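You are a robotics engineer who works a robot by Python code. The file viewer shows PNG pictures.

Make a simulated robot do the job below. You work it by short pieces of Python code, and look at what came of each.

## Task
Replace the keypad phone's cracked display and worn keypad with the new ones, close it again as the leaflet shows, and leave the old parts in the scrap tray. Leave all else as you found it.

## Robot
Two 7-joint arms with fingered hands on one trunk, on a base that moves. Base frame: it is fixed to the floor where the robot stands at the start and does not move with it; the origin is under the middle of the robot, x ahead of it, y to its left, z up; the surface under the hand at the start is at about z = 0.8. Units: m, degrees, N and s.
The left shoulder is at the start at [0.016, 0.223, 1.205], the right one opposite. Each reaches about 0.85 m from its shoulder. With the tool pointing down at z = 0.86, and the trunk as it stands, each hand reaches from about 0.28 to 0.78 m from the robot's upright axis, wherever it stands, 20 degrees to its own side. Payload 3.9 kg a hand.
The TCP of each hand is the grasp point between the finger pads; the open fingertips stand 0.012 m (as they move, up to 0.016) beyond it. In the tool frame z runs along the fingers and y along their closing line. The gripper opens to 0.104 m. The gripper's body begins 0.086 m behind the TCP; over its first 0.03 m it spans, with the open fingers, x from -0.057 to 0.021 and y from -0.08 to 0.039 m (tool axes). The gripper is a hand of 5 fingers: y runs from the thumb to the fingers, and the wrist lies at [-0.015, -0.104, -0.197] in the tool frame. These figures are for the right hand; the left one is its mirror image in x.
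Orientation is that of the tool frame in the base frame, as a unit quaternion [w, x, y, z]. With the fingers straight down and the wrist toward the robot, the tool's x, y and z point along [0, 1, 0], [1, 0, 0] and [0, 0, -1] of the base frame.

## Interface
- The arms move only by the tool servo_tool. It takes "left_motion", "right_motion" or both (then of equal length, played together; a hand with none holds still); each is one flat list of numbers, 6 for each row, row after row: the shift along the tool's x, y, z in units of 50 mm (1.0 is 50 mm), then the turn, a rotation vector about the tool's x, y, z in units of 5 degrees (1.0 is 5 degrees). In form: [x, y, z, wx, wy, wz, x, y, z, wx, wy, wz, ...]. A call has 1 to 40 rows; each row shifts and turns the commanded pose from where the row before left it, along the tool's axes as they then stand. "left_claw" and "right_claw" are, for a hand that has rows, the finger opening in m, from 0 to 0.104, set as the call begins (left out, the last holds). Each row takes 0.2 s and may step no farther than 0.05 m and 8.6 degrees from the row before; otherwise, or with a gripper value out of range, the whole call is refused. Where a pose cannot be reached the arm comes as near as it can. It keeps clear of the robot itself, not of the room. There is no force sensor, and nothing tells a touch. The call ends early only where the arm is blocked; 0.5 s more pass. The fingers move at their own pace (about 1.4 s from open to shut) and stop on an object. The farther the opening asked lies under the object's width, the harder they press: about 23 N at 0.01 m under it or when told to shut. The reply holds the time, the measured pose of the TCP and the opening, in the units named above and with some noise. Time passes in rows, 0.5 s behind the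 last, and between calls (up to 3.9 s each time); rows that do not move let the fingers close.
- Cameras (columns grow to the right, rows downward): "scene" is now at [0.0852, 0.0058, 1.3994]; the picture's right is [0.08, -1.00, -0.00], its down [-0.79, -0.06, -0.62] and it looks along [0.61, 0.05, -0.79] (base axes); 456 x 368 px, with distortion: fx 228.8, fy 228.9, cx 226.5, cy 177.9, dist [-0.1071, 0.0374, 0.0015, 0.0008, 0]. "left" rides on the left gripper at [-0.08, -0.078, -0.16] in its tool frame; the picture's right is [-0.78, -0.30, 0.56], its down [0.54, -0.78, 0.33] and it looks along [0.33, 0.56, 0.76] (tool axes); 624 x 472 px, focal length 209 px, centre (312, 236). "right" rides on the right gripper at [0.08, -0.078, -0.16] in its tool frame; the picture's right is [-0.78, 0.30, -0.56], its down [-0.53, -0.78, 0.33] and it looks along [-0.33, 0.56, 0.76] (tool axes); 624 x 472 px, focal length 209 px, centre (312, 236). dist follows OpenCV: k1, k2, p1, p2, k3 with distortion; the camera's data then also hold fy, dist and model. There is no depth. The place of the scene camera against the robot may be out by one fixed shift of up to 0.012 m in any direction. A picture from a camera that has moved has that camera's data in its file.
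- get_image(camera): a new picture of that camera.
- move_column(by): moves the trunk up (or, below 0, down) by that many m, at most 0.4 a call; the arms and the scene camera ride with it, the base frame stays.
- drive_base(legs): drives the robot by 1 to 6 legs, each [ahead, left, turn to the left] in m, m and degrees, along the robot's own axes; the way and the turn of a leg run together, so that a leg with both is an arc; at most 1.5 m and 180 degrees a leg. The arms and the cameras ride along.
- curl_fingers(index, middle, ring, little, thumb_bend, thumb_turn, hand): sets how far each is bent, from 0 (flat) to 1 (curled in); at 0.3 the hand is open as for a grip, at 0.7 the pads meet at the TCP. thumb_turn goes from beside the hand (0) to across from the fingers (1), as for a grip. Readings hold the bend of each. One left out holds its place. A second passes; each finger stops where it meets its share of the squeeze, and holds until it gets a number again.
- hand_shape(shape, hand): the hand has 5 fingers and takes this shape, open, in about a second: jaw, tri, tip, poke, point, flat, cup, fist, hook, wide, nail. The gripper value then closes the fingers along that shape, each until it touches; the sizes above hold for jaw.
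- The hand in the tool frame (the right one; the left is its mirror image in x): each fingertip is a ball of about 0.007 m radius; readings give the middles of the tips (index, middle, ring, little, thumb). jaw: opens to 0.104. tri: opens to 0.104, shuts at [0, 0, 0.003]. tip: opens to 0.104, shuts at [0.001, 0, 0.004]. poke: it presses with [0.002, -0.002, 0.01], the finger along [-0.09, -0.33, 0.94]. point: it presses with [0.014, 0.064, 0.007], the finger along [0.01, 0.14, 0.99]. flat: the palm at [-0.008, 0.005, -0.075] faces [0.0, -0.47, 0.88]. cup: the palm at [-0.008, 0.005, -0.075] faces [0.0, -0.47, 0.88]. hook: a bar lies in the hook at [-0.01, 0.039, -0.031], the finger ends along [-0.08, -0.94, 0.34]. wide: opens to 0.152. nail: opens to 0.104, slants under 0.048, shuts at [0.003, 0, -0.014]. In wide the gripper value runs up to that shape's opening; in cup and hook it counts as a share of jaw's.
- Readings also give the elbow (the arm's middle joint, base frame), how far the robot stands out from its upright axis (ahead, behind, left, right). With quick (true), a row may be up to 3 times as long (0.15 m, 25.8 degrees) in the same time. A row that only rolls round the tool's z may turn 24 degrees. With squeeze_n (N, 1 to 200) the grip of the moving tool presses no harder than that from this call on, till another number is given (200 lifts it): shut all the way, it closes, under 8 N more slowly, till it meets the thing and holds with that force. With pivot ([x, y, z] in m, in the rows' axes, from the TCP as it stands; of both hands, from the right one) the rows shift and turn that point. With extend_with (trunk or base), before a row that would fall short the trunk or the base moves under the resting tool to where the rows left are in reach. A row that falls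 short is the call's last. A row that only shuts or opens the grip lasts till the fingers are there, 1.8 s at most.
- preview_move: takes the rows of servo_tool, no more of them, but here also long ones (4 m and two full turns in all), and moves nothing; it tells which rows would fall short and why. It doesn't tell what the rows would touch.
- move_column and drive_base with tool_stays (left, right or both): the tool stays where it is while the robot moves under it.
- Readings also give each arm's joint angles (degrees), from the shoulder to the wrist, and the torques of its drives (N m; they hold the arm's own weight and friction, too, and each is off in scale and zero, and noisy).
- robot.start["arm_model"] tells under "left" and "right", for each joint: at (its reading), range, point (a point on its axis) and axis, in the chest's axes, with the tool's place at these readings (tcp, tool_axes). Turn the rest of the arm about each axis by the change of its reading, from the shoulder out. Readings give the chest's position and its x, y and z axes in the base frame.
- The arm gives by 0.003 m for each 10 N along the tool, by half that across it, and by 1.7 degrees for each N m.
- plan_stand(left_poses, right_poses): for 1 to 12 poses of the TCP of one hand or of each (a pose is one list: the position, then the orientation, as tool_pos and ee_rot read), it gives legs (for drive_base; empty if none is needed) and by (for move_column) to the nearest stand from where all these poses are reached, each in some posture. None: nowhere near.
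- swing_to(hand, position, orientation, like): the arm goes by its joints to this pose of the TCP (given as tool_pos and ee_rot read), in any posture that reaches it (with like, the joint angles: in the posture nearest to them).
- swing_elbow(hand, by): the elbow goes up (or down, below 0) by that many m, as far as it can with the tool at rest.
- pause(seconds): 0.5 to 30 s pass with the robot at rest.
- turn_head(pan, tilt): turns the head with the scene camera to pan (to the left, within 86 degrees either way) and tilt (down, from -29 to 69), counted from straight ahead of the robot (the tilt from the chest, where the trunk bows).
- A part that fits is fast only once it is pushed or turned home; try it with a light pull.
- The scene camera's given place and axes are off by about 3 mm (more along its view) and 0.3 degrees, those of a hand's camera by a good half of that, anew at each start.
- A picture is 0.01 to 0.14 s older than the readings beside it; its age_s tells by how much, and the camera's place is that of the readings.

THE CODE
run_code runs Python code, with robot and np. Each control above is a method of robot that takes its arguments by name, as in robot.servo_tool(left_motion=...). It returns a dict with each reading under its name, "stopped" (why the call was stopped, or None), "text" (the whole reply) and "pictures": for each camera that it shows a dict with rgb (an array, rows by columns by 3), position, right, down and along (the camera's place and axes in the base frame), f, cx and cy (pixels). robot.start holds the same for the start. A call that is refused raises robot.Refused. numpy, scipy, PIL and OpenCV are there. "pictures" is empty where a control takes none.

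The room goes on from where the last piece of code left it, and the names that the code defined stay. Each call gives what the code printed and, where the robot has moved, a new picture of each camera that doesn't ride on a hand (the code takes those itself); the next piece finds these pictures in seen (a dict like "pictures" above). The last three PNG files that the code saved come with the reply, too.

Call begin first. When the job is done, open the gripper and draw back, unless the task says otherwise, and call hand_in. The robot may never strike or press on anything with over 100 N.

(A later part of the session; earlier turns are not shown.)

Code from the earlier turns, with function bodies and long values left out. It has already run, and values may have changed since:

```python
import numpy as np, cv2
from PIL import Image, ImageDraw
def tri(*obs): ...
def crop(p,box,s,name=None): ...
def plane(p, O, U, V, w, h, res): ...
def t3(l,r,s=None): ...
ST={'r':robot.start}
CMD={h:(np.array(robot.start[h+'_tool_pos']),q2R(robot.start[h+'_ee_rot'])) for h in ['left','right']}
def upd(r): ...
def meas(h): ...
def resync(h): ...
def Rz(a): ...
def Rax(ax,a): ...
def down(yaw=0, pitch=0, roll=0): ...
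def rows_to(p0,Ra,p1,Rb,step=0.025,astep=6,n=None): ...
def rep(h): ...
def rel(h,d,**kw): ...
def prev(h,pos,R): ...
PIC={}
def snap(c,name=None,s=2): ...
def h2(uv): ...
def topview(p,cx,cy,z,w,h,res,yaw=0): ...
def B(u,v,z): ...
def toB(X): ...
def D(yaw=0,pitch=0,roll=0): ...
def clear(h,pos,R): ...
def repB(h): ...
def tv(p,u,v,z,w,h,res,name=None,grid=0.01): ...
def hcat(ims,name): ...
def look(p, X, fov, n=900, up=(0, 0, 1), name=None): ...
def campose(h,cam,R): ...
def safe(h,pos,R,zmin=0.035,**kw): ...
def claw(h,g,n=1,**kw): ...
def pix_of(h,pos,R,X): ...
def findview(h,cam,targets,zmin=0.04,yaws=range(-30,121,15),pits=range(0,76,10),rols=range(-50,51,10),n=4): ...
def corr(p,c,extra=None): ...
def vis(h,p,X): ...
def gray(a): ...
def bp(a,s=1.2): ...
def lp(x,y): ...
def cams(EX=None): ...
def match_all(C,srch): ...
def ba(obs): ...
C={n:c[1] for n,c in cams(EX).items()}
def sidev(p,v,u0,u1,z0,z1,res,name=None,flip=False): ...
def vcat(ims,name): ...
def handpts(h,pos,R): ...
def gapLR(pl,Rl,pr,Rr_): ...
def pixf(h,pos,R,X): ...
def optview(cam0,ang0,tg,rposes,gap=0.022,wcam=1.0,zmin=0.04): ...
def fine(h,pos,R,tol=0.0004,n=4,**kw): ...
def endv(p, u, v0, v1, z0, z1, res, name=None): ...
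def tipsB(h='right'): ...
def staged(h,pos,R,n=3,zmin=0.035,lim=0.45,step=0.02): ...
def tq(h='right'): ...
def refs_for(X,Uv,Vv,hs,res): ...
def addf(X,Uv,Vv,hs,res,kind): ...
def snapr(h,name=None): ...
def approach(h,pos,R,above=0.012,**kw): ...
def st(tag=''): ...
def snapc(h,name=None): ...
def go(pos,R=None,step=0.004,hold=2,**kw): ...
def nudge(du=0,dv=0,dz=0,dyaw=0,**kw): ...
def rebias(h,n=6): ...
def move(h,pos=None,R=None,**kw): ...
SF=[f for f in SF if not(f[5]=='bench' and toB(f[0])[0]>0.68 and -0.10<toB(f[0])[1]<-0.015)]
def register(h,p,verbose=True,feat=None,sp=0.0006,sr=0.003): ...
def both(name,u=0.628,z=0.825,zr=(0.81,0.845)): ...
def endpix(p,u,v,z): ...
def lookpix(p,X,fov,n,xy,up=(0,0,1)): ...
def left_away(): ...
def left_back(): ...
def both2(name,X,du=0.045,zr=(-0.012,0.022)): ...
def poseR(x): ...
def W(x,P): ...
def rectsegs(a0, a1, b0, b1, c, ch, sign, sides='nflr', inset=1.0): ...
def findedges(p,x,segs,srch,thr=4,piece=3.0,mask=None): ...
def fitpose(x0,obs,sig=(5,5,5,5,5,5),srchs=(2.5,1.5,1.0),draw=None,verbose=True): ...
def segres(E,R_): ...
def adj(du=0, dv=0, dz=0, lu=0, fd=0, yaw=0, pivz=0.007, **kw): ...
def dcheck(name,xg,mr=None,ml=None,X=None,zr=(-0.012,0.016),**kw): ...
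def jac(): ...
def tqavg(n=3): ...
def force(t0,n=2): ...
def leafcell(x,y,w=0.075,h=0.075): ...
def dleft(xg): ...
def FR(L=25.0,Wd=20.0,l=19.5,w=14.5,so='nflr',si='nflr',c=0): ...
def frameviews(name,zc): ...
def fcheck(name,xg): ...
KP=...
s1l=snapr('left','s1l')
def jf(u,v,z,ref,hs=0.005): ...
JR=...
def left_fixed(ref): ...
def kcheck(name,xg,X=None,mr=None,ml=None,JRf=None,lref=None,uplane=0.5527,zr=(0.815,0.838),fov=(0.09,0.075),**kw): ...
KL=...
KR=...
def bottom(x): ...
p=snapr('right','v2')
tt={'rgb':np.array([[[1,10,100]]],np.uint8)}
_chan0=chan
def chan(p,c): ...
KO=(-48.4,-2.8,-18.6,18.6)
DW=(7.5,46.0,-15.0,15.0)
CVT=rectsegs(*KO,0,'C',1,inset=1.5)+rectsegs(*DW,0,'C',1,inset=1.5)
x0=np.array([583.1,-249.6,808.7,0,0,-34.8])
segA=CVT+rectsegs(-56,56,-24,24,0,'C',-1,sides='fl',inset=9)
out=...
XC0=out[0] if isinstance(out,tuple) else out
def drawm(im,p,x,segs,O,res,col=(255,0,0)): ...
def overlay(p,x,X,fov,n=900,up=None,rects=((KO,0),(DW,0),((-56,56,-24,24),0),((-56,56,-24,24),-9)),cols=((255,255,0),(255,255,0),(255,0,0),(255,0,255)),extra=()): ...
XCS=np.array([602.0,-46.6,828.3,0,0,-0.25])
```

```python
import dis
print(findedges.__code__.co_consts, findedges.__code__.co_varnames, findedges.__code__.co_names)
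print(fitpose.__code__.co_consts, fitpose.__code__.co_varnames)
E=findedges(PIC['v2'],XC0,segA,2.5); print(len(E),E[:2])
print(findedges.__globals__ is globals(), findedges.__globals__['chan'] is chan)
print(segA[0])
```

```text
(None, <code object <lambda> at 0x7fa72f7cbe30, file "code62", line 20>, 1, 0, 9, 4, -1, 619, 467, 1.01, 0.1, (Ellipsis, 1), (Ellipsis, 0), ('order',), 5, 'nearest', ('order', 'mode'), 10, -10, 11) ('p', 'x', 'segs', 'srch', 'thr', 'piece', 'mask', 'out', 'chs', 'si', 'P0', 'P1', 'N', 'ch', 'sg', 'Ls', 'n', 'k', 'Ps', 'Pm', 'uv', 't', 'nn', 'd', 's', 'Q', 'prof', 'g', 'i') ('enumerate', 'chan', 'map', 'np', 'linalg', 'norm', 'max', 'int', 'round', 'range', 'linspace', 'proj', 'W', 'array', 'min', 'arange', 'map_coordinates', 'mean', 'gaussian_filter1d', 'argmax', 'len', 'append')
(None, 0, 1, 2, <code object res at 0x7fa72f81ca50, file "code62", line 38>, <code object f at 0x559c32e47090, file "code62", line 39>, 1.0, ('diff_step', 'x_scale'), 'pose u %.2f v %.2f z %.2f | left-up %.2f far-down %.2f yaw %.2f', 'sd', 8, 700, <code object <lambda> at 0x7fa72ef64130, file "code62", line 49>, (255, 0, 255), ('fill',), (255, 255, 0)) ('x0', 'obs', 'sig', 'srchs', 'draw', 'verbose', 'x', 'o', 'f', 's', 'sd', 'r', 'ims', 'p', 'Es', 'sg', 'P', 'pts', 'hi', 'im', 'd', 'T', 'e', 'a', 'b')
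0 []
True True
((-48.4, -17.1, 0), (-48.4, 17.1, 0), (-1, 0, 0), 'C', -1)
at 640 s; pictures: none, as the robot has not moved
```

```python
CVT=rectsegs(*KO,0,'C',-1,inset=1.5)+rectsegs(*DW,0,'C',-1,inset=1.5)
segA=CVT+rectsegs(-56,56,-24,24,0,'C',1,sides='fl',inset=9)
x,E,R_=fitpose(x0,[(PIC['v2'],segA),(PIC['v1'],rectsegs(*DW,0,'C',-1,inset=1.5)+rectsegs(-56,56,-24,24,0,'C',1,sides='fr',inset=9))],sig=(5,5,0.3,0.3,0.3,5),draw='a.png')
segres(E,R_); XC0=x
segT=CVT+rectsegs(-56,56,-24,24,0,'C',1,inset=9)
for k in ['b1','b6','b7','c6']:
    x,E,R_=fitpose(XCS,[(C[k],segT)],sig=(5,5,0.01,0.01,0.01,5)); segres(E,R_)
x,E,R_=fitpose(XCS,[(C[k],segT) for k in ['b1','b6','b7','c6']]+[(C['c5'],CVT)],sig=(5,5,3,1,1,5)); segres(E,R_)
```

```text
pose u 583.54 v -249.86 z 808.38 | left-up 0.14 far-down 0.28 yaw -34.94 sd [0.03 0.03 0.05 0.1  0.08 0.05] [(115, 0.1), (70, 0.1)]
{0: 0.0, 1: -0.49, 2: -0.01, 3: -0.12, 4: -0.5, 5: 0.3, 6: -0.12, 7: -0.13, 8: 0.16, 9: 0.14}
{0: 0.0, 1: -0.29, 2: -0.37, 3: 0.01, 4: 0.02, 5: 0.12}
pose u 601.94 v -46.60 z 828.29 | left-up -0.00 far-down -0.00 yaw -0.20 sd [0.02 0.02 0.01 0.01 0.01 0.03] [(173, 0.2)]
{0: -0.37, 1: -0.57, 2: -0.38, 3: -0.25, 4: -0.52, 5: -0.0, 6: 0.18, 7: 0.15, 8: 0.0, 9: -0.1, 10: -0.17, 11: -0.07}
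pose u 601.57 v -46.79 z 828.32 | left-up 0.02 far-down -0.01 yaw -0.61 sd [0.02 0.04 0.01 0.01 0.01 0.06] [(162, 0.3)]
{0: -0.3, 1: -0.07, 2: -0.04, 3: 0.27, 4: -0.74, 5: 0.84, 6: 0.13, 7: 0.21, 8: 0.02, 9: 1.08, 10: 0.46, 11: 0.93}
pose u 601.85 v -46.85 z 828.30 | left-up -0.00 far-down 0.00 yaw -0.21 sd [0.04 0.02 0.01 0.01 0.01 0.04] [(174, 0.1)]
{0: -0.47, 1: -0.66, 2: -0.63, 3: 0.0, 4: -0.49, 5: -0.25, 6: -0.37, 7: -0.29, 8: -0.03, 9: -0.25, 10: -0.0, 11: -0.0}
pose u 602.29 v -46.31 z 828.30 | left-up -0.00 far-down -0.00 yaw -0.41 sd [0.02 0.02 0.01 0.01 0.01 0.03] [(158, 0.19)]
{0: 0.01, 2: -0.0, 3: -0.47, 4: -0.61, 5: 0.19, 6: 0.1, 7: -0.35, 8: 0.41, 9: -0.27, 10: 0.0, 11: 0.08}
pose u 602.29 v -46.52 z 828.18 | left-up 0.46 far-down 0.05 yaw -0.30 sd [0.01 0.01 0.01 0.03 0.02 0.02] [(163, 0.29), (158, 0.2), (165, 0.3), (159, 0.29), (84, 0.18)]
{0: -0.01, 2: -0.26, 3: -0.35, 4: -0.18, 5: -0.33, 6: 0.25, 7: 0.15, 8: 0.36, 9: -0.39, 10: -0.08, 11: -0.15}
{0: 0.17, 1: -0.61, 2: -0.46, 3: 0.06, 4: -0.36, 5: 0.52, 6: -0.12, 7: -0.02, 9: 1.01, 10: 0.06, 11: 0.62}
{0: -0.04, 1: -0.91, 2: -0.43, 3: -0.43, 4: -0.06, 5: -0.66, 6: -0.24, 7: -0.5, 8: 0.41, 9: -0.55, 10: 0.2, 11: -0.43}
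{0: -0.01, 1: -0.71, 2: -0.22, 3: -0.22, 4: -0.59, 5: 0.25, 6: 0.04, 7: -0.18, 8: 0.44, 9: -0.2, 10: -0.15, 11: 0.33}
{0: -0.09, 1: -0.77, 2: 0.39, 3: 0.01, 4: -0.05, 5: -0.13, 6: -0.0, 7: 0.21}
at 640 s; pictures: a.png
```

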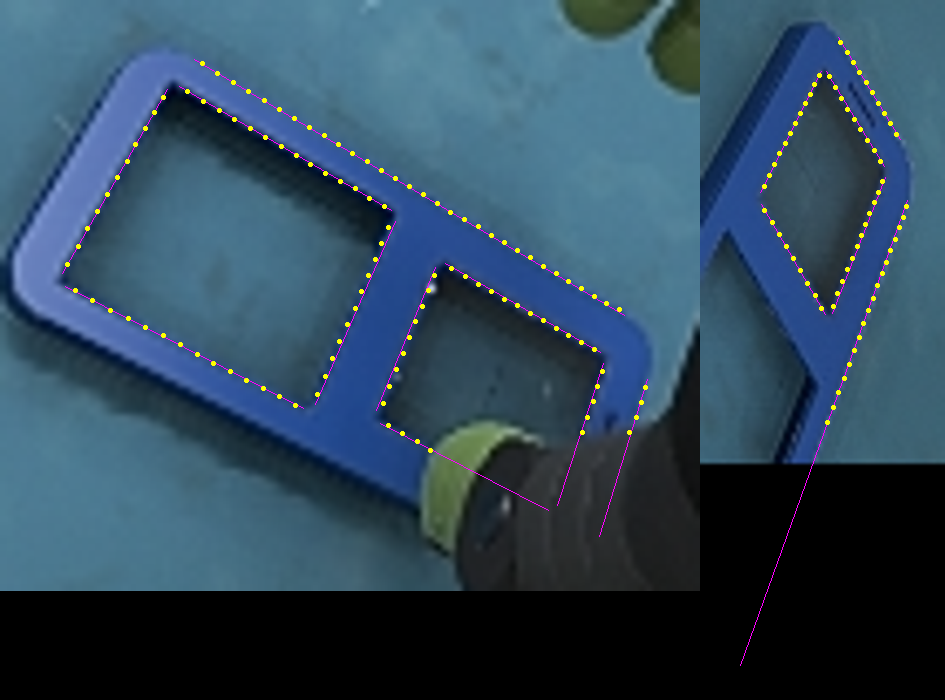

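```python
KO=(-48.3,-3.3,-18.4,18.4); DW=(8.0,46.2,-15.0,15.0)
CVT=rectsegs(*KO,0,'C',-1,inset=1.5)+rectsegs(*DW,0,'C',-1,inset=1.5)
RG=D(55.1,1.2)
move('right',B(0.5838,-0.2495,0.84),RG,step=0.01,hold=1)
go(B(0.5838,-0.2495,0.8225))
T0=tqavg(3)
p=snapr('right','v3')
print(tipsB()*1000)
overlay(p,XC0,B(0.583,-0.249,0.8087),(0.13,0.13),up=B(np.cos(np.radians(-35)),np.sin(np.radians(-35)),0)).save('a.png')
print(ST['r']['stands out'],ST['r']['right_joint angles'])
```

```text
right t 640.9 pos [ 0.5376 -0.3367  0.8416] err mm [0.  1.1 1.6] rot err [ 0.  -0.3 -0.3] gap 0.0579 stopped None
cmd [ 583.8 -249.5  822.5] read-cmd [-0.5  1.2  1.8] gap 0.0579 tq [15.97  3.42  2.28  7.18  0.88  0.65 -0.04]
reg right {'leaf': (14, 0.19), 'bench': (4, 0.16)} shift mm [-0.1 -0.5 -0.2] rot [-0.03  0.23  0.23]
[[ 597.6523 -214.0381  821.0766]
 [ 611.3398 -224.299   821.4128]
 [ 598.976  -269.7026  878.7756]
 [ 606.9501 -277.2712  886.6693]
 [ 562.6582 -277.9645  820.7979]]
[0.549, 0.356, 0.363, 0.469] [24.5, 19.6, 11.8, 84.1, 49.1, -94.0, -60.9]
at 643 s; pictures: scene, a.png
```

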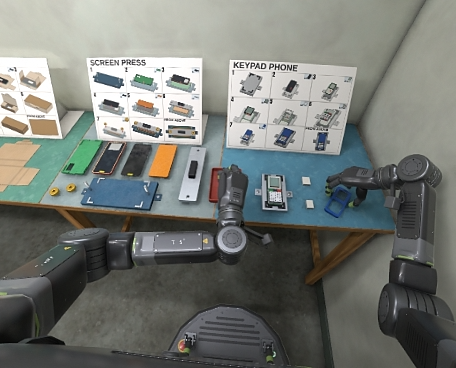

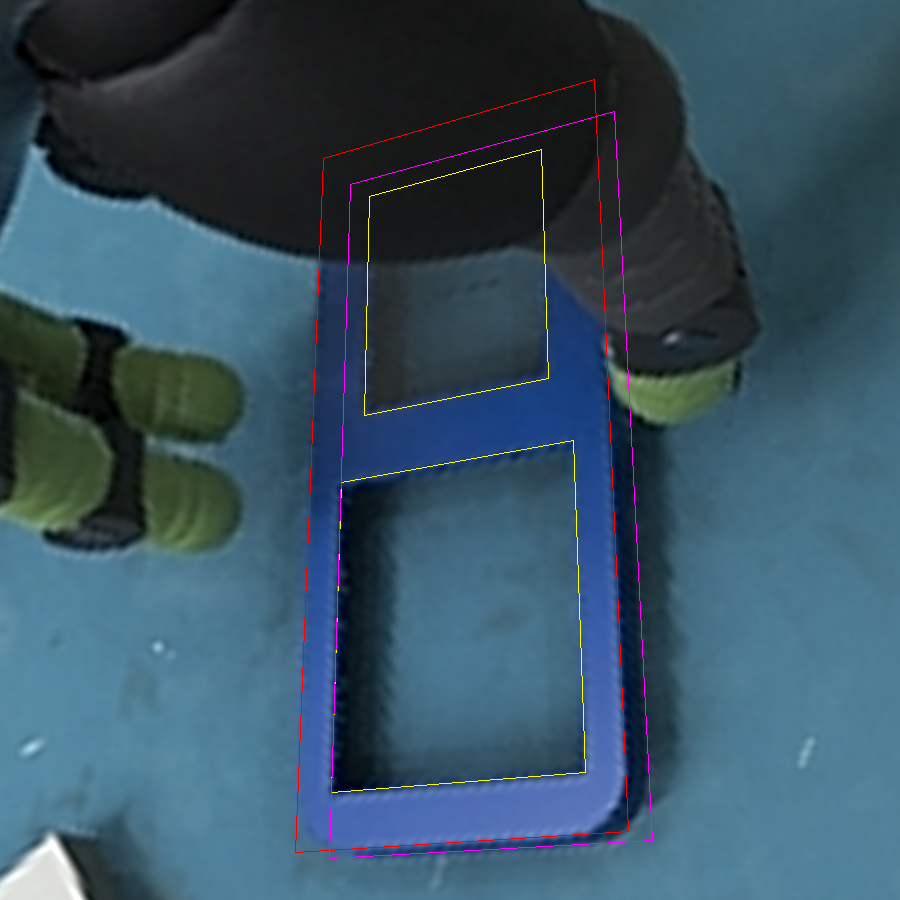

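```python
for z in [0.8145,0.8125,0.8115,0.8105,0.8095]:
    go(B(0.5838,-0.2495,z)); f=force(T0); print('  F',f)
    if f[2]>1.8: break
print(np.round(tipsB()*1000,1)); print(ST['r']['right_fingertips'])
```

```text
cmd [ 583.8 -249.5  814.5] read-cmd [-0.3  0.1  1.7] gap 0.0579 tq [15.27  3.48  2.34  6.94  0.79  0.62 -0.02]
  F [ 0.  -0.1  0.5]
cmd [ 583.8 -249.5  812.5] read-cmd [0.8 1.1 1.6] gap 0.0579 tq [15.13  3.4   2.5   7.24  0.88  0.55 -0.03]
  F [ 0.1 -0.2  0.2]
cmd [ 583.8 -249.5  811.5] read-cmd [-0.6  0.1  0.4] gap 0.0579 tq [15.64  3.47  2.38  6.84  0.82  0.48  0.  ]
  F [ 0.3 -0.1  0.4]
cmd [ 583.8 -249.5  810.5] read-cmd [-0.1  0.2  1.2] gap 0.058 tq [14.74  3.16  2.01  6.02  0.57  0.42  0.  ]
  F [ 0.1 -0.2  2.6]
[[ 597.9 -214.9  808.1]
 [ 611.6 -225.2  808.5]
 [ 599.3 -270.4  866. ]
 [ 607.2 -277.9  874. ]
 [ 562.9 -278.9  808.1]]
[[0.0081, 0.0361, 0.0043], [-0.009, 0.0356, 0.004], [-0.0252, -0.0072, -0.0544], [-0.0361, -0.0086, -0.0623], [-0.0001, -0.0363, 0.0028]]
at 647 s; pictures: scene
```

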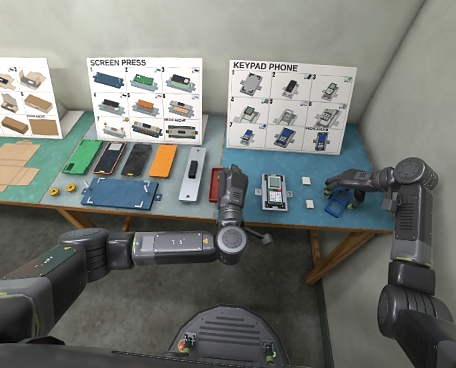

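```python
for g in [0.052,0.048,0.043]:
    claw('right',g,4,squeeze_n=6); print(g,ST['r']['right_finger_gap'],ST['r']['right_fingertips'],force(T0))
p=snapr('right','v4')
UPC=B(np.cos(np.radians(-35)),np.sin(np.radians(-35)),0)
overlay(p,XC0,B(0.583,-0.249,0.8087),(0.13,0.13),up=UPC).save('a.png')
```

```text
0.052 0.0523 [[0.0077, 0.0335, 0.0036], [-0.0092, 0.0332, 0.0036], [-0.0252, -0.0072, -0.0544], [-0.0361, -0.0086, -0.0623], [-0.0004, -0.0336, 0.003]] [1.5 1.1 3. ]
0.048 0.048 [[0.0079, 0.0317, 0.0049], [-0.0103, 0.0312, 0.0031], [-0.0252, -0.007, -0.056], [-0.0361, -0.0086, -0.0623], [-0.0003, -0.0325, 0.0028]] [1.1 0.  3.6]
0.043 0.0443 [[0.0087, 0.0298, 0.0034], [-0.0075, 0.0295, 0.0039], [-0.0255, -0.0058, -0.0637], [-0.0374, -0.0059, -0.0701], [-0.0001, -0.0297, 0.0031]] [-0.4 -1.1  4.2]
reg right {'leaf': (13, 0.16), 'bench': (4, 0.21)} shift mm [-0.8  0.3  0.5] rot [-0.09  0.29  0.17]
at 653 s; pictures: scene, a.png
```

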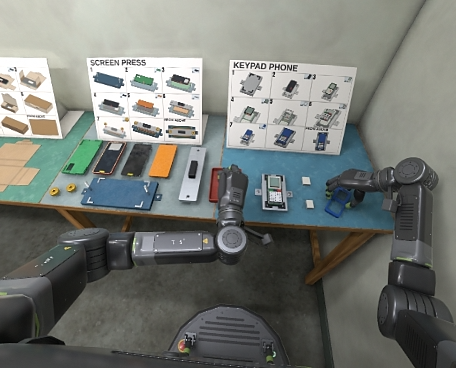

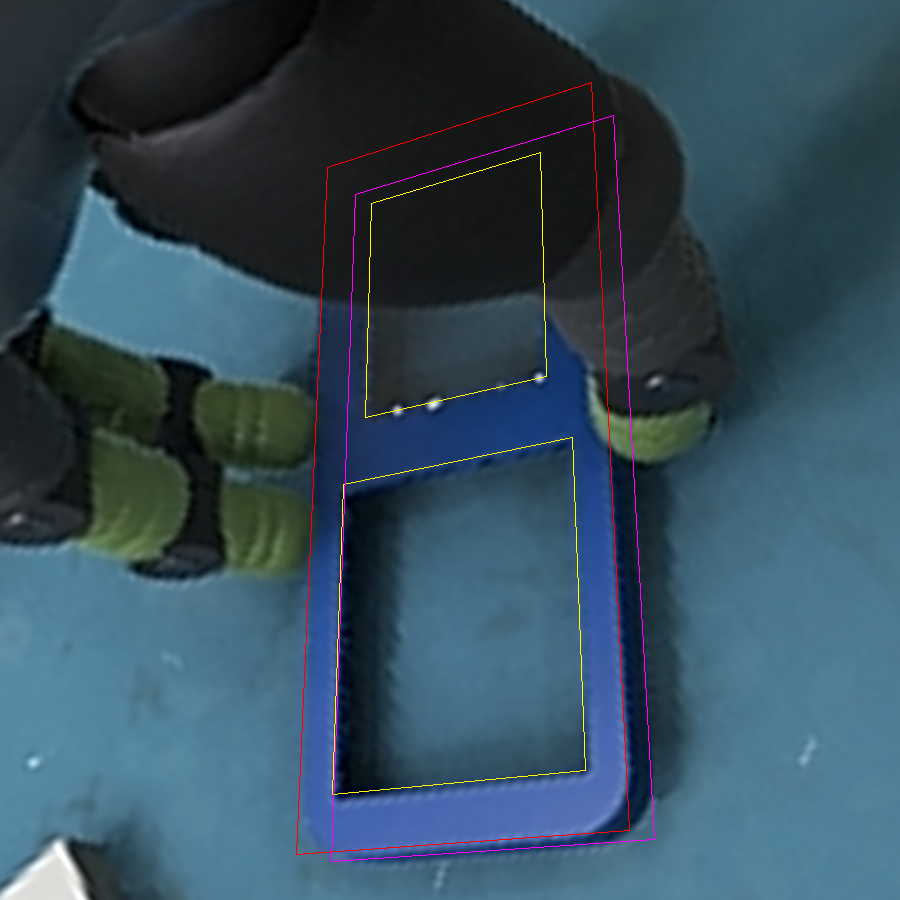

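```python
claw('right',0.039,4,squeeze_n=6); print(ST['r']['right_finger_gap'],ST['r']['right_fingertips'],force(T0))
go(B(0.5838,-0.2495,0.8165),step=0.002)
print(ST['r']['right_finger_gap'],ST['r']['right_fingertips'],force(T0))
p=snapr('right','v5')
segH=rectsegs(*KO,0,'C',-1,inset=1.5)+rectsegs(8,22,-15,15,0,'C',-1,sides='nlr',inset=1.5)+rectsegs(-56,-14,-24,24,0,'C',1,sides='l',inset=8)
xg=XC0+[0,0,5,0,0,0]
x,E,R_=fitpose(xg,[(p,segH)],sig=(5,5,5,3,3,5)); 
overlay(p,x,B(0.583,-0.249,0.8087),(0.13,0.13),up=UPC).save('a.png')
```

```text
0.0439 [[0.0082, 0.0293, 0.0046], [-0.0093, 0.0291, 0.0032], [-0.0252, -0.0054, -0.0642], [-0.0366, -0.0062, -0.0703], [-0.0001, -0.0297, 0.0031]] [-0.1 -0.8  3.2]
cmd [ 583.8 -249.5  816.5] read-cmd [-0.1  1.   1.4] gap 0.041 tq [14.66  3.79  1.65  6.09  0.8   0.33  0.  ]
0.041 [[0.0079, 0.0245, 0.0039], [-0.0091, 0.0283, 0.0033], [-0.0247, -0.0035, -0.0648], [-0.0376, -0.0054, -0.0701], [0.0, -0.0272, 0.0033]] [ 1.3 -0.8  2.5]
reg right {'leaf': (14, 0.18), 'bench': (4, 0.2)} shift mm [-0.8 -0.9 -0.1] rot [0.01 0.33 0.3 ]
pose u 584.93 v -247.90 z 811.09 | left-up -6.71 far-down 0.19 yaw -34.44 sd [0.16 0.08 0.23 0.19 0.26 0.13] [(74, 0.03)]
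at 656 s; pictures: scene, a.png
```

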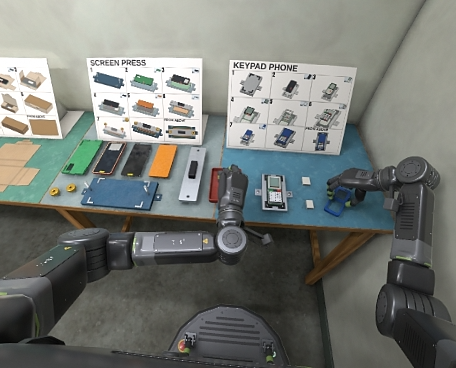

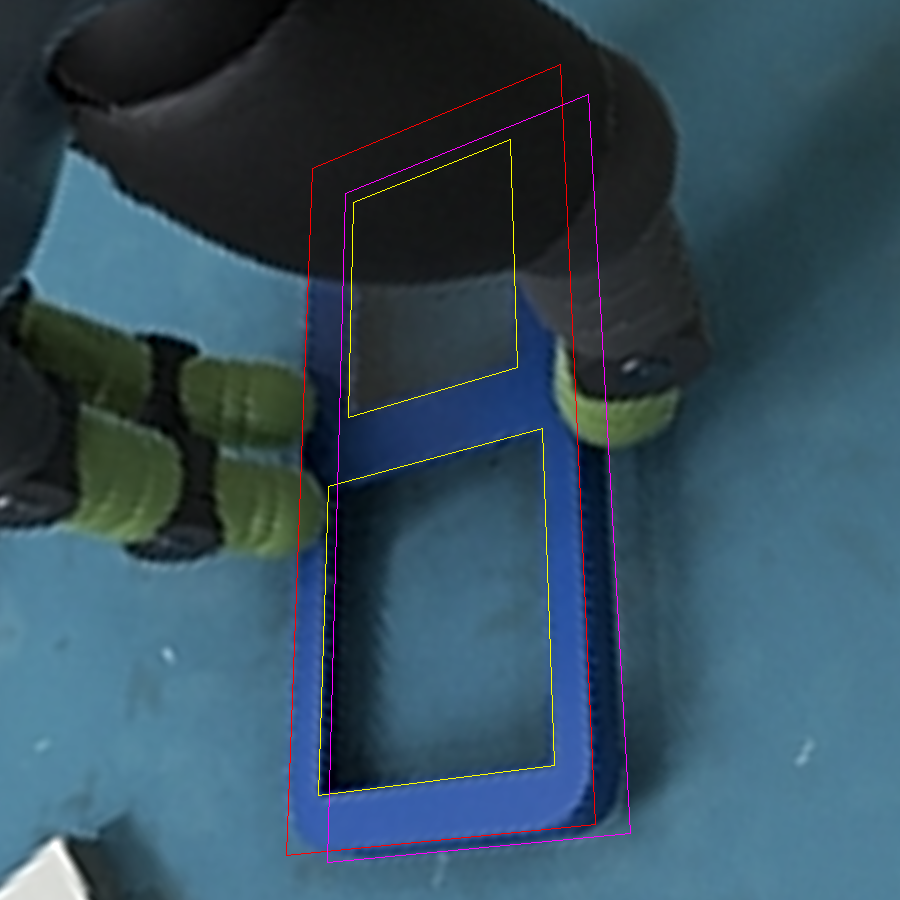

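```python
move('right',B(0.5838,-0.2495,0.8135),step=0.0015,quiet=True,hold=1); print(ST['r']['right_finger_gap'],force(T0))
move('right',B(0.5838,-0.2495,0.8120),step=0.001,claw=0.058,quiet=True,hold=3); print(ST['r']['right_finger_gap'],force(T0))
go(B(0.5838,-0.2495,0.835),step=0.006)
upd(robot.hand_shape(shape='nail',hand='right'))
claw('right',0.05,4); print(ST['r']['right_finger_gap'],ST['r']['right_fingertips'])
p=snapr('right','v6')
x,E,R_=fitpose(XC0,[(p,segH)],sig=(5,5,0.2,0.3,0.3,5)); XC1=x
overlay(p,x,B(0.583,-0.249,0.8087),(0.13,0.13),up=UPC).save('a.png')
for g in [0.046,0.042,0.038,0.05]:
    claw('right',g,4); print(g,ST['r']['right_finger_gap'],ST['r']['right_fingertips'][0],ST['r']['right_fingertips'][1],ST['r']['right_fingertips'][4],ST['r']['right_bend'])
```

```text
0.0406 [ 1.2 -0.7  7.7]
0.0581 [ 0.2 -0.3  0.3]
cmd [ 583.8 -249.5  835. ] read-cmd [-1.   0.3  1.2] gap 0.0581 tq [16.2   3.68  2.5   6.69  0.84  0.59 -0.03]
0.0452 [[0.0012, 0.028, -0.0119], [-0.0085, -0.0037, -0.0509], [-0.0253, -0.0073, -0.0606], [-0.0365, -0.0078, -0.0653], [-0.0008, -0.0283, -0.0117]]
reg right {'leaf': (14, 0.19), 'bench': (4, 0.16)} shift mm [-0.6 -0.9 -0.3] rot [-0.06  0.2   0.22]
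pose u 583.54 v -249.95 z 808.58 | left-up 0.55 far-down 0.37 yaw -34.51 sd [0.09 0.05 0.15 0.17 0.2  0.12] [(73, 0.07)]
0.046 0.0448 [0.0009, 0.0293, -0.0131] [-0.0087, -0.0036, -0.0467] [0.0011, -0.0309, -0.0138] [0.61, 0.93, 0.95, 0.96, 0.39, 1.0]
0.042 0.0426 [0.0004, 0.0287, -0.014] [-0.0087, -0.0036, -0.0467] [0.0007, -0.0284, -0.0148] [0.63, 0.93, 0.95, 0.96, 0.41, 1.0]
0.038 0.0382 [0.0022, 0.0266, -0.0141] [-0.0087, -0.0036, -0.0467] [0.0007, -0.0266, -0.0154] [0.66, 0.93, 0.95, 0.96, 0.44, 1.0]
0.05 0.05 [0.0016, 0.0311, -0.0121] [-0.0087, -0.0036, -0.0467] [0.0, -0.0331, -0.0126] [0.58, 0.93, 0.95, 0.96, 0.38, 1.0]
at 669 s; pictures: scene, a.png
```

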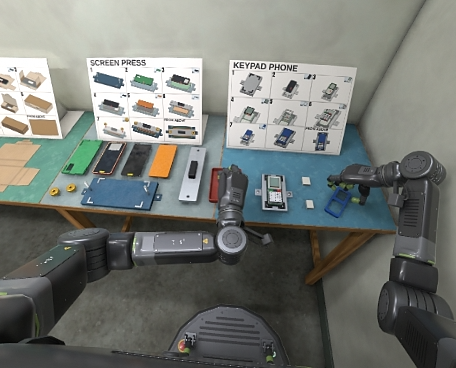

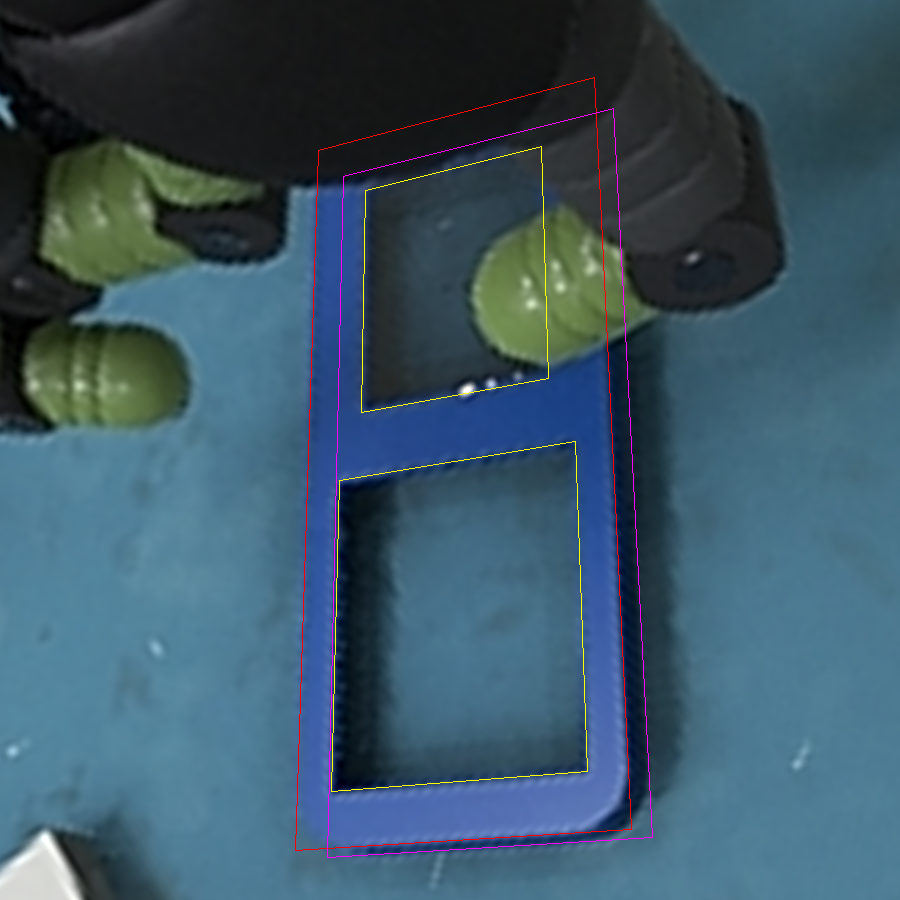

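```python
def tipavg(n=4):
    A=[]
    for i in range(n):
        move('right',quiet=True); A.append([ST['r']['right_fingertips'][0],ST['r']['right_fingertips'][4]])
    return np.round(np.mean(A,0)*1000,1).tolist()
for g in [0.060,0.056,0.052,0.048,0.044,0.052]:
    claw('right',g,4); print(g,ST['r']['right_finger_gap'],tipavg(3))
ims=[look(PIC[k],B(0.576,-0.0465,0.835),(0.09,0.06),n=800) for k in ['s4l','s8l']]
vcat(ims,'a.png')
```

```text
0.06 0.0595 [[1.4, 37.0, -4.8], [0.4, -38.2, -5.9]]
0.056 0.056 [[0.5, 34.4, -7.1], [-0.5, -35.9, -9.2]]
0.052 0.0527 [[0.8, 33.8, -11.5], [0.3, -34.1, -10.9]]
0.048 0.0481 [[1.7, 31.6, -14.2], [1.4, -32.0, -13.7]]
0.044 0.0442 [[0.3, 29.1, -14.1], [1.3, -29.8, -14.6]]
0.052 0.0525 [[0.4, 32.9, -11.5], [0.2, -34.2, -11.8]]
at 682 s; pictures: scene, a.png
```

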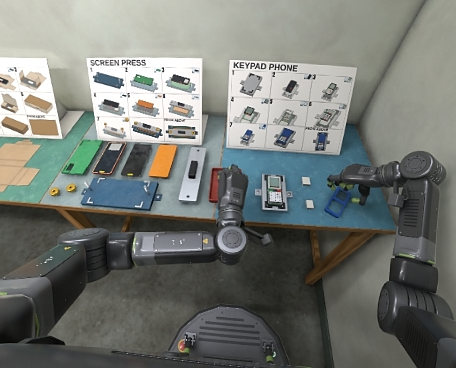

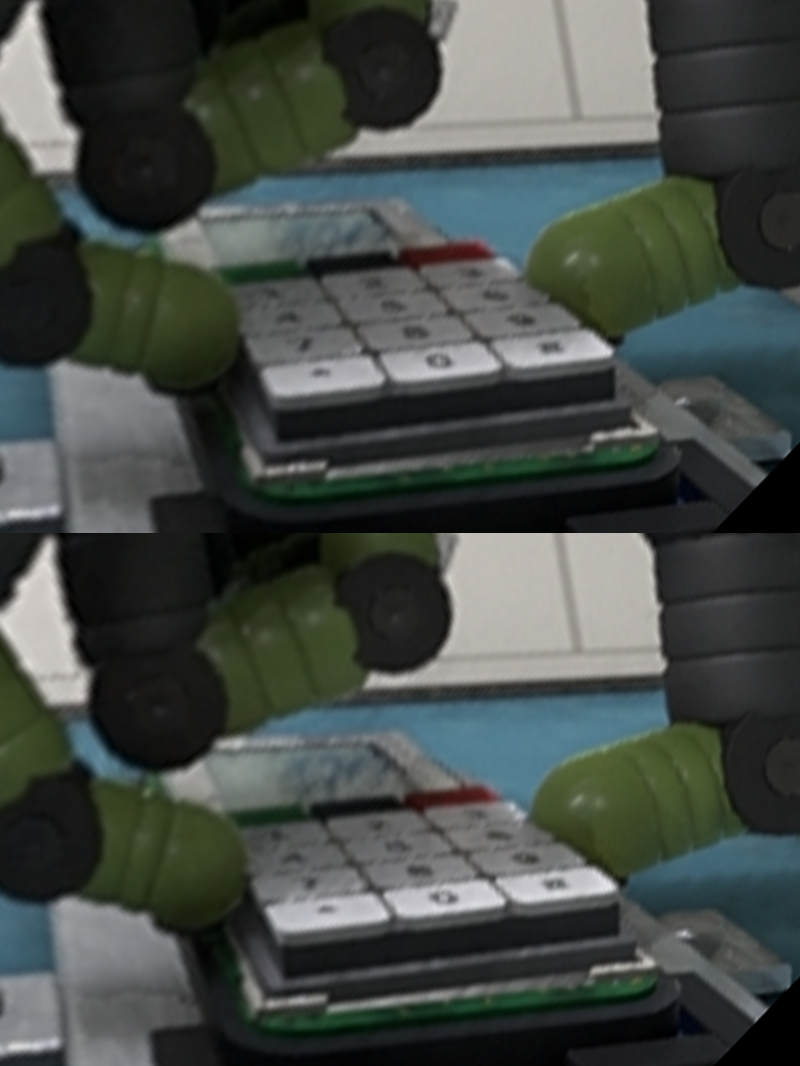

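```python
yawc=-34.6
ea=np.array([np.cos(np.radians(yawc)),np.sin(np.radians(yawc))]); eb=np.array([-ea[1],ea[0]])
c=np.array([583.55,-249.9])+2.0*ea+0.5*eb+np.array([0.5,0.5])
print(c)
RG=D(90+yawc,0)
go(B(c[0]/1000,c[1]/1000,0.812),RG,step=0.008)
go(B(c[0]/1000,c[1]/1000,0.806))
T0=tqavg(3)
p=snapr('right','v7')
overlay(p,XC1,B(0.583,-0.249,0.8087),(0.11,0.09),up=UPC).save('a.png')
for z in [0.802,0.799,0.797]:
    go(B(c[0]/1000,c[1]/1000,z)); f=force(T0); print('  F',f)
    if f[2]>2.5: break
p=snapr('right','v8')
overlay(p,XC1,B(0.583,-0.249,0.8087),(0.11,0.09),up=UPC).save('b.png')
print(np.round(tipsB()*1000,1)[[0,4]],ST['r']['stands out'])
```

```text
[ 585.9802 -250.1241]
cmd [ 586.  -250.1  812. ] read-cmd [-1.4 -0.2  0.5] gap 0.0525 tq [15.51  3.33  2.52  6.76  0.8   0.62 -0.03]
cmd [ 586.  -250.1  806. ] read-cmd [-1.   0.9  0.8] gap 0.0525 tq [16.11  3.42  2.73  7.44  0.85  0.48 -0.02]
reg right {'leaf': (13, 0.16), 'bench': (5, 0.21)} shift mm [-0.8 -0.5 -0.1] rot [-0.02  0.14  0.13]
cmd [ 586.  -250.1  802. ] read-cmd [ 0.6  0.7 -1. ] gap 0.0525 tq [15.38  3.29  2.46  7.26  0.83  0.56  0.  ]
  F [-0.3 -0.1  0.5]
cmd [ 586.  -250.1  799. ] read-cmd [0.3 1.1 1.4] gap 0.0525 tq [15.96  3.27  2.52  7.56  0.84  0.44 -0.01]
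  F [ 0.2  0.  -0.3]
cmd [ 586.  -250.1  797. ] read-cmd [-0.6  1.7 -0.5] gap 0.0525 tq [15.42  3.4   2.98  7.44  0.99  0.59 -0.11]
  F [-0.2 -0.2 -0. ]
reg right {'leaf': (13, 0.19), 'bench': (5, 0.16)} shift mm [-0.8 -0.4 -0.3] rot [-0.01  0.11  0.1 ]
[[ 603.7 -221.2  808.2]
 [ 565.5 -276.4  808.3]] [0.552, 0.356, 0.363, 0.467]
at 688 s; pictures: scene, a.png, b.png
```

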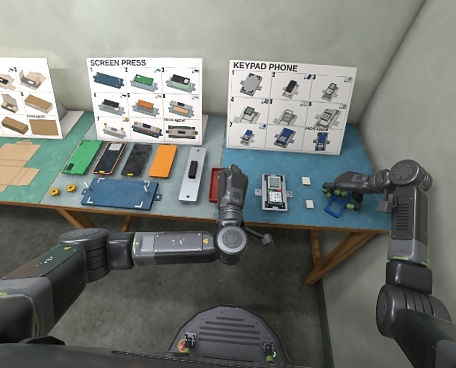

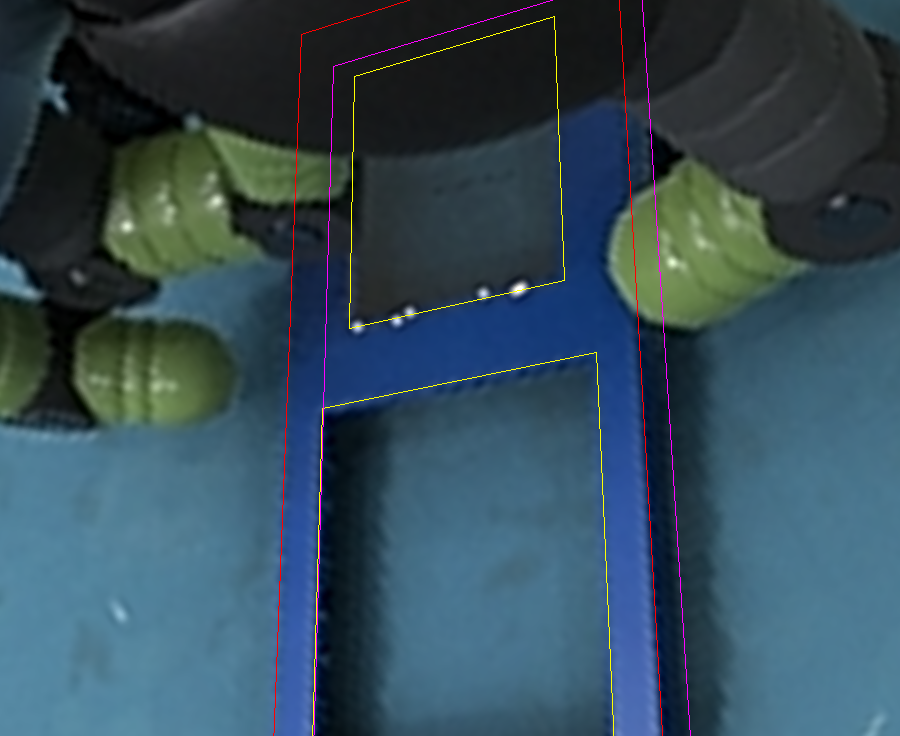

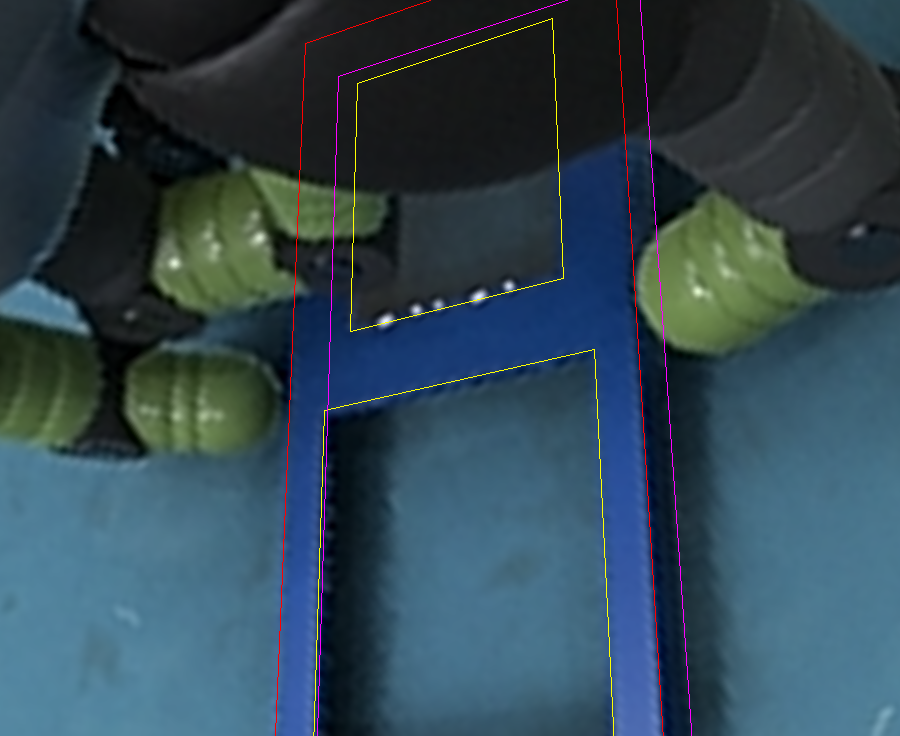

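```python
go(B(c[0]/1000,c[1]/1000,0.7960)); print(force(T0))
claw('right',0.0485,4,squeeze_n=10); print(ST['r']['right_finger_gap'],force(T0))
for z in [0.7945,0.7935,0.7927]:
    go(B(c[0]/1000,c[1]/1000,z)); f=force(T0); print('  F',f,tipavg(2))
    if f[2]>2.5: break
claw('right',0.030,6,squeeze_n=10); print(ST['r']['right_finger_gap'],force(T0),tipavg(3))
p=snapr('right','v9')
x,E,R_=fitpose(XC1,[(p,segH)],sig=(5,5,1,1,1,5))
overlay(p,XC1,B(0.583,-0.249,0.8087),(0.11,0.09),up=UPC).save('b.png')
```

```text
cmd [ 586.  -250.1  796. ] read-cmd [-0.4  2.   0. ] gap 0.0521 tq [14.61  3.14  2.43  6.77  0.63  0.5  -0.05]
[-0.5 -0.1  2.6]
0.0503 [ 0.  -0.  -0.1]
cmd [ 586.  -250.1  794.5] read-cmd [-0.6  0.4  0.1] gap 0.0504 tq [14.89  3.8   2.48  6.57  0.63  0.42 -0.02]
  F [0.4 0.4 1.5] [[0.7, 30.4, -11.9], [0.6, -30.7, -13.0]]
cmd [ 586.  -250.1  793.5] read-cmd [-0.6  0.   0.6] gap 0.0469 tq [14.89  2.79  2.07  6.17  0.88  0.71 -0.08]
  F [-1.1 -0.9  1.8] [[1.0, 30.1, -14.1], [0.7, -29.4, -14.8]]
cmd [ 586.  -250.1  792.7] read-cmd [-1.5  1.1  1.4] gap 0.0464 tq [15.61  3.22  2.49  7.02  0.83  0.48  0.02]
  F [ 0.  -0.2  0.2] [[1.0, 30.1, -14.1], [0.7, -29.4, -14.8]]
0.0427 [ 0.2 -0.2  0.1] [[1.4, 29.6, -13.4], [0.7, -29.4, -14.9]]
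reg right {'leaf': (12, 0.16), 'bench': (5, 0.13)} shift mm [-0.4 -0.3 -0.1] rot [-0.04  0.11  0.12]
pose u 583.96 v -248.38 z 808.37 | left-up 0.37 far-down 0.14 yaw -34.65 sd [0.13 0.06 0.18 0.2  0.23 0.12] [(75, 0.08)]
at 700 s; pictures: scene, b.png
```

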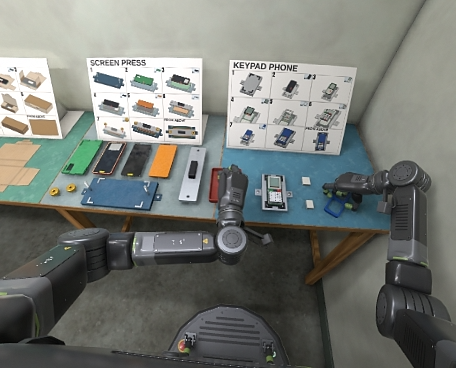

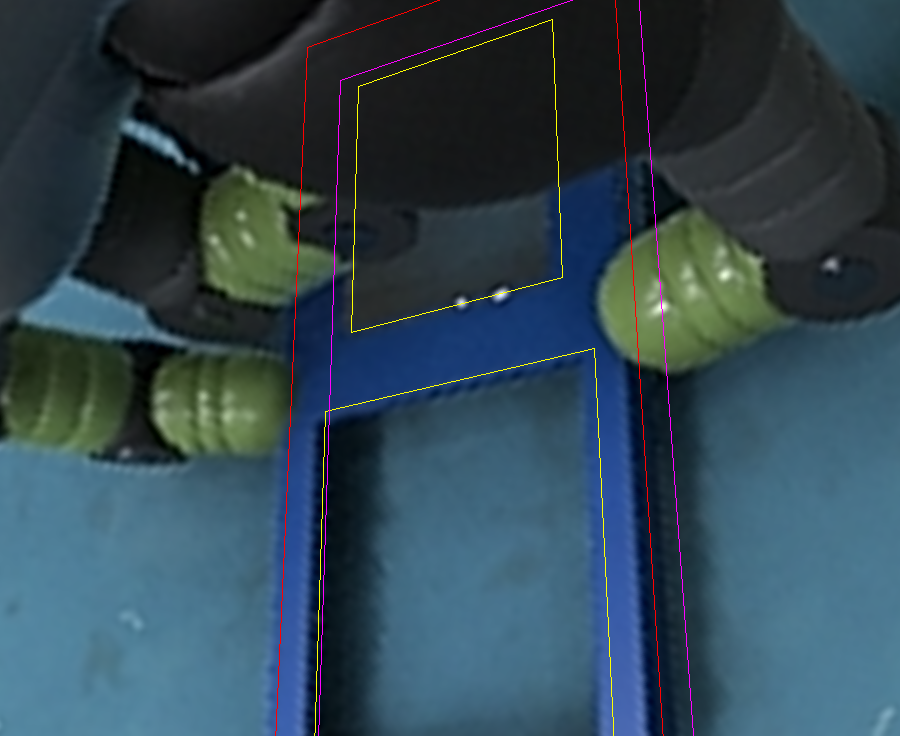

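```python
go(B(c[0]/1000,c[1]/1000,0.7990),step=0.002); print(force(T0),tipavg(2))
p=snapr('right','v10')
x,E,R_=fitpose(x+[0,0,6,0,0,0],[(p,segH)],sig=(5,5,5,4,4,5))
overlay(p,x,B(0.583,-0.249,0.8087),(0.13,0.13),up=UPC).save('b.png')
```

```text
cmd [ 586.  -250.1  799. ] read-cmd [0.  1.  0.6] gap 0.0427 tq [15.45  3.44  2.63  6.9   0.85  0.52 -0.02]
[-0.2 -0.2  0.5] [[1.4, 29.6, -13.4], [0.7, -29.4, -14.9]]
reg right {'leaf': (13, 0.18), 'bench': (6, 0.16)} shift mm [-0.9 -0.7 -0.5] rot [-0.03  0.09  0.11]
pose u 583.52 v -248.61 z 814.21 | left-up 0.47 far-down 0.63 yaw -34.49 sd [0.13 0.06 0.18 0.2  0.22 0.12] [(74, 0.1)]
at 702 s; pictures: scene, b.png
```

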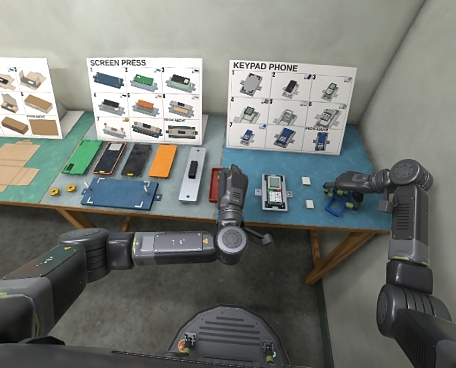

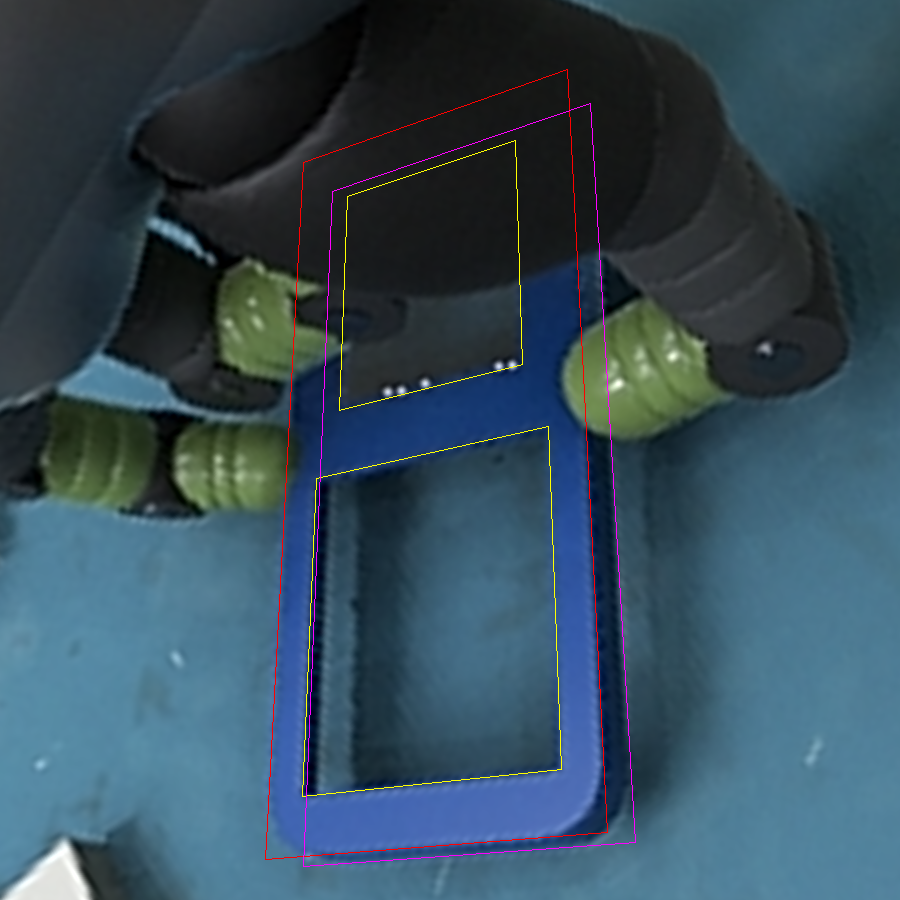

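```python
go(B(c[0]/1000,c[1]/1000,0.838),step=0.006)
RC=D(89.65)
tgt=B(0.6049,-0.0464,0.838)
print('gapLR',gapLR(CMD['left'][0],CMD['left'][1],tgt,RC),gapLR(CMD['left'][0],CMD['left'][1],B(0.6049,-0.0464,0.813),RC))
print(prev('right',tgt,RC))
move('right',B(0.595,-0.16,0.838),D(68),step=0.012,astep=3); print(ST['r']['stands out'],ST['r']['right_finger_gap'])
move('right',B(0.600,-0.10,0.838),D(80),step=0.012,astep=3); print(ST['r']['stands out'],ST['r']['right_finger_gap'])
move('right',tgt,RC,step=0.01,astep=3,hold=2); repB('right')
pr=register('right',snapc('right'),feat=JR+SF); PIC['w1r']=pr
pl=left_fixed(s1l); PIC['w1l']=pl
xg=np.array([602,-46.6,853.2,0.5,0.6,-0.25])
vcat([overlay(pl,xg,B(0.585,-0.0466,0.838),(0.11,0.075),up=B(0,0,1))],'a.png')
overlay(pr,xg,B(0.585,-0.0466,0.84),(0.12,0.13)).save('b.png')
```

```text
cmd [ 586.  -250.1  838. ] read-cmd [-0.5  0.9  1.7] gap 0.0427 tq [15.81  3.39  2.66  7.24  0.84  0.64 -0.01]
gapLR 0.034300895322528724 0.052279818840197556
every row is in reach
right fingertips at the last pose, as now bent (base frame): [[0.595, -0.111, 0.853], [0.599, -0.143, 0.897], [0.615, -0.148, 0.904], [0.626, -0.152, 0.909], [0.586, -0.169, 0.854]]
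right t 705.9 pos [ 0.5616 -0.2508  0.8391] err mm [-1.   0.3  1.1] rot err [-0.2 -0.2 -0.3] gap 0.0421 stopped None
[0.564, 0.356, 0.363, 0.379] 0.0421
right t 707.6 pos [ 0.5775 -0.1919  0.8391] err mm [0.5 0.7 1.1] rot err [-0.2 -0.3 -0.3] gap 0.0421 stopped None
[0.568, 0.355, 0.363, 0.355] 0.0421
right t 709.5 pos [ 0.592  -0.1389  0.8376] err mm [ 1.8  1.6 -0.4] rot err [-0.2 -0.1 -0.4] gap 0.0421 stopped None
right B [ 0.6064 -0.0446  0.8376] elbow [ 0.3304 -0.2213  0.968 ] j [40.6, 12.5, -20.5, 72.7, 58.4, -93.8, -67.1] out [0.571, 0.355, 0.364, 0.356]
reg right {'dot': (12, 0.15), 'bench': (5, 0.37)} shift mm [ 0.3 -0.  -0.1] rot [-0.01  0.19  0.18]
reg left {'leaf': (1, 0.03), 'dot': (10, 0.25)} shift mm [ 0.2  0.1 -0.1] rot [ 0.    0.01 -0.01]
at 709 s; pictures: scene, a.png, b.png
```

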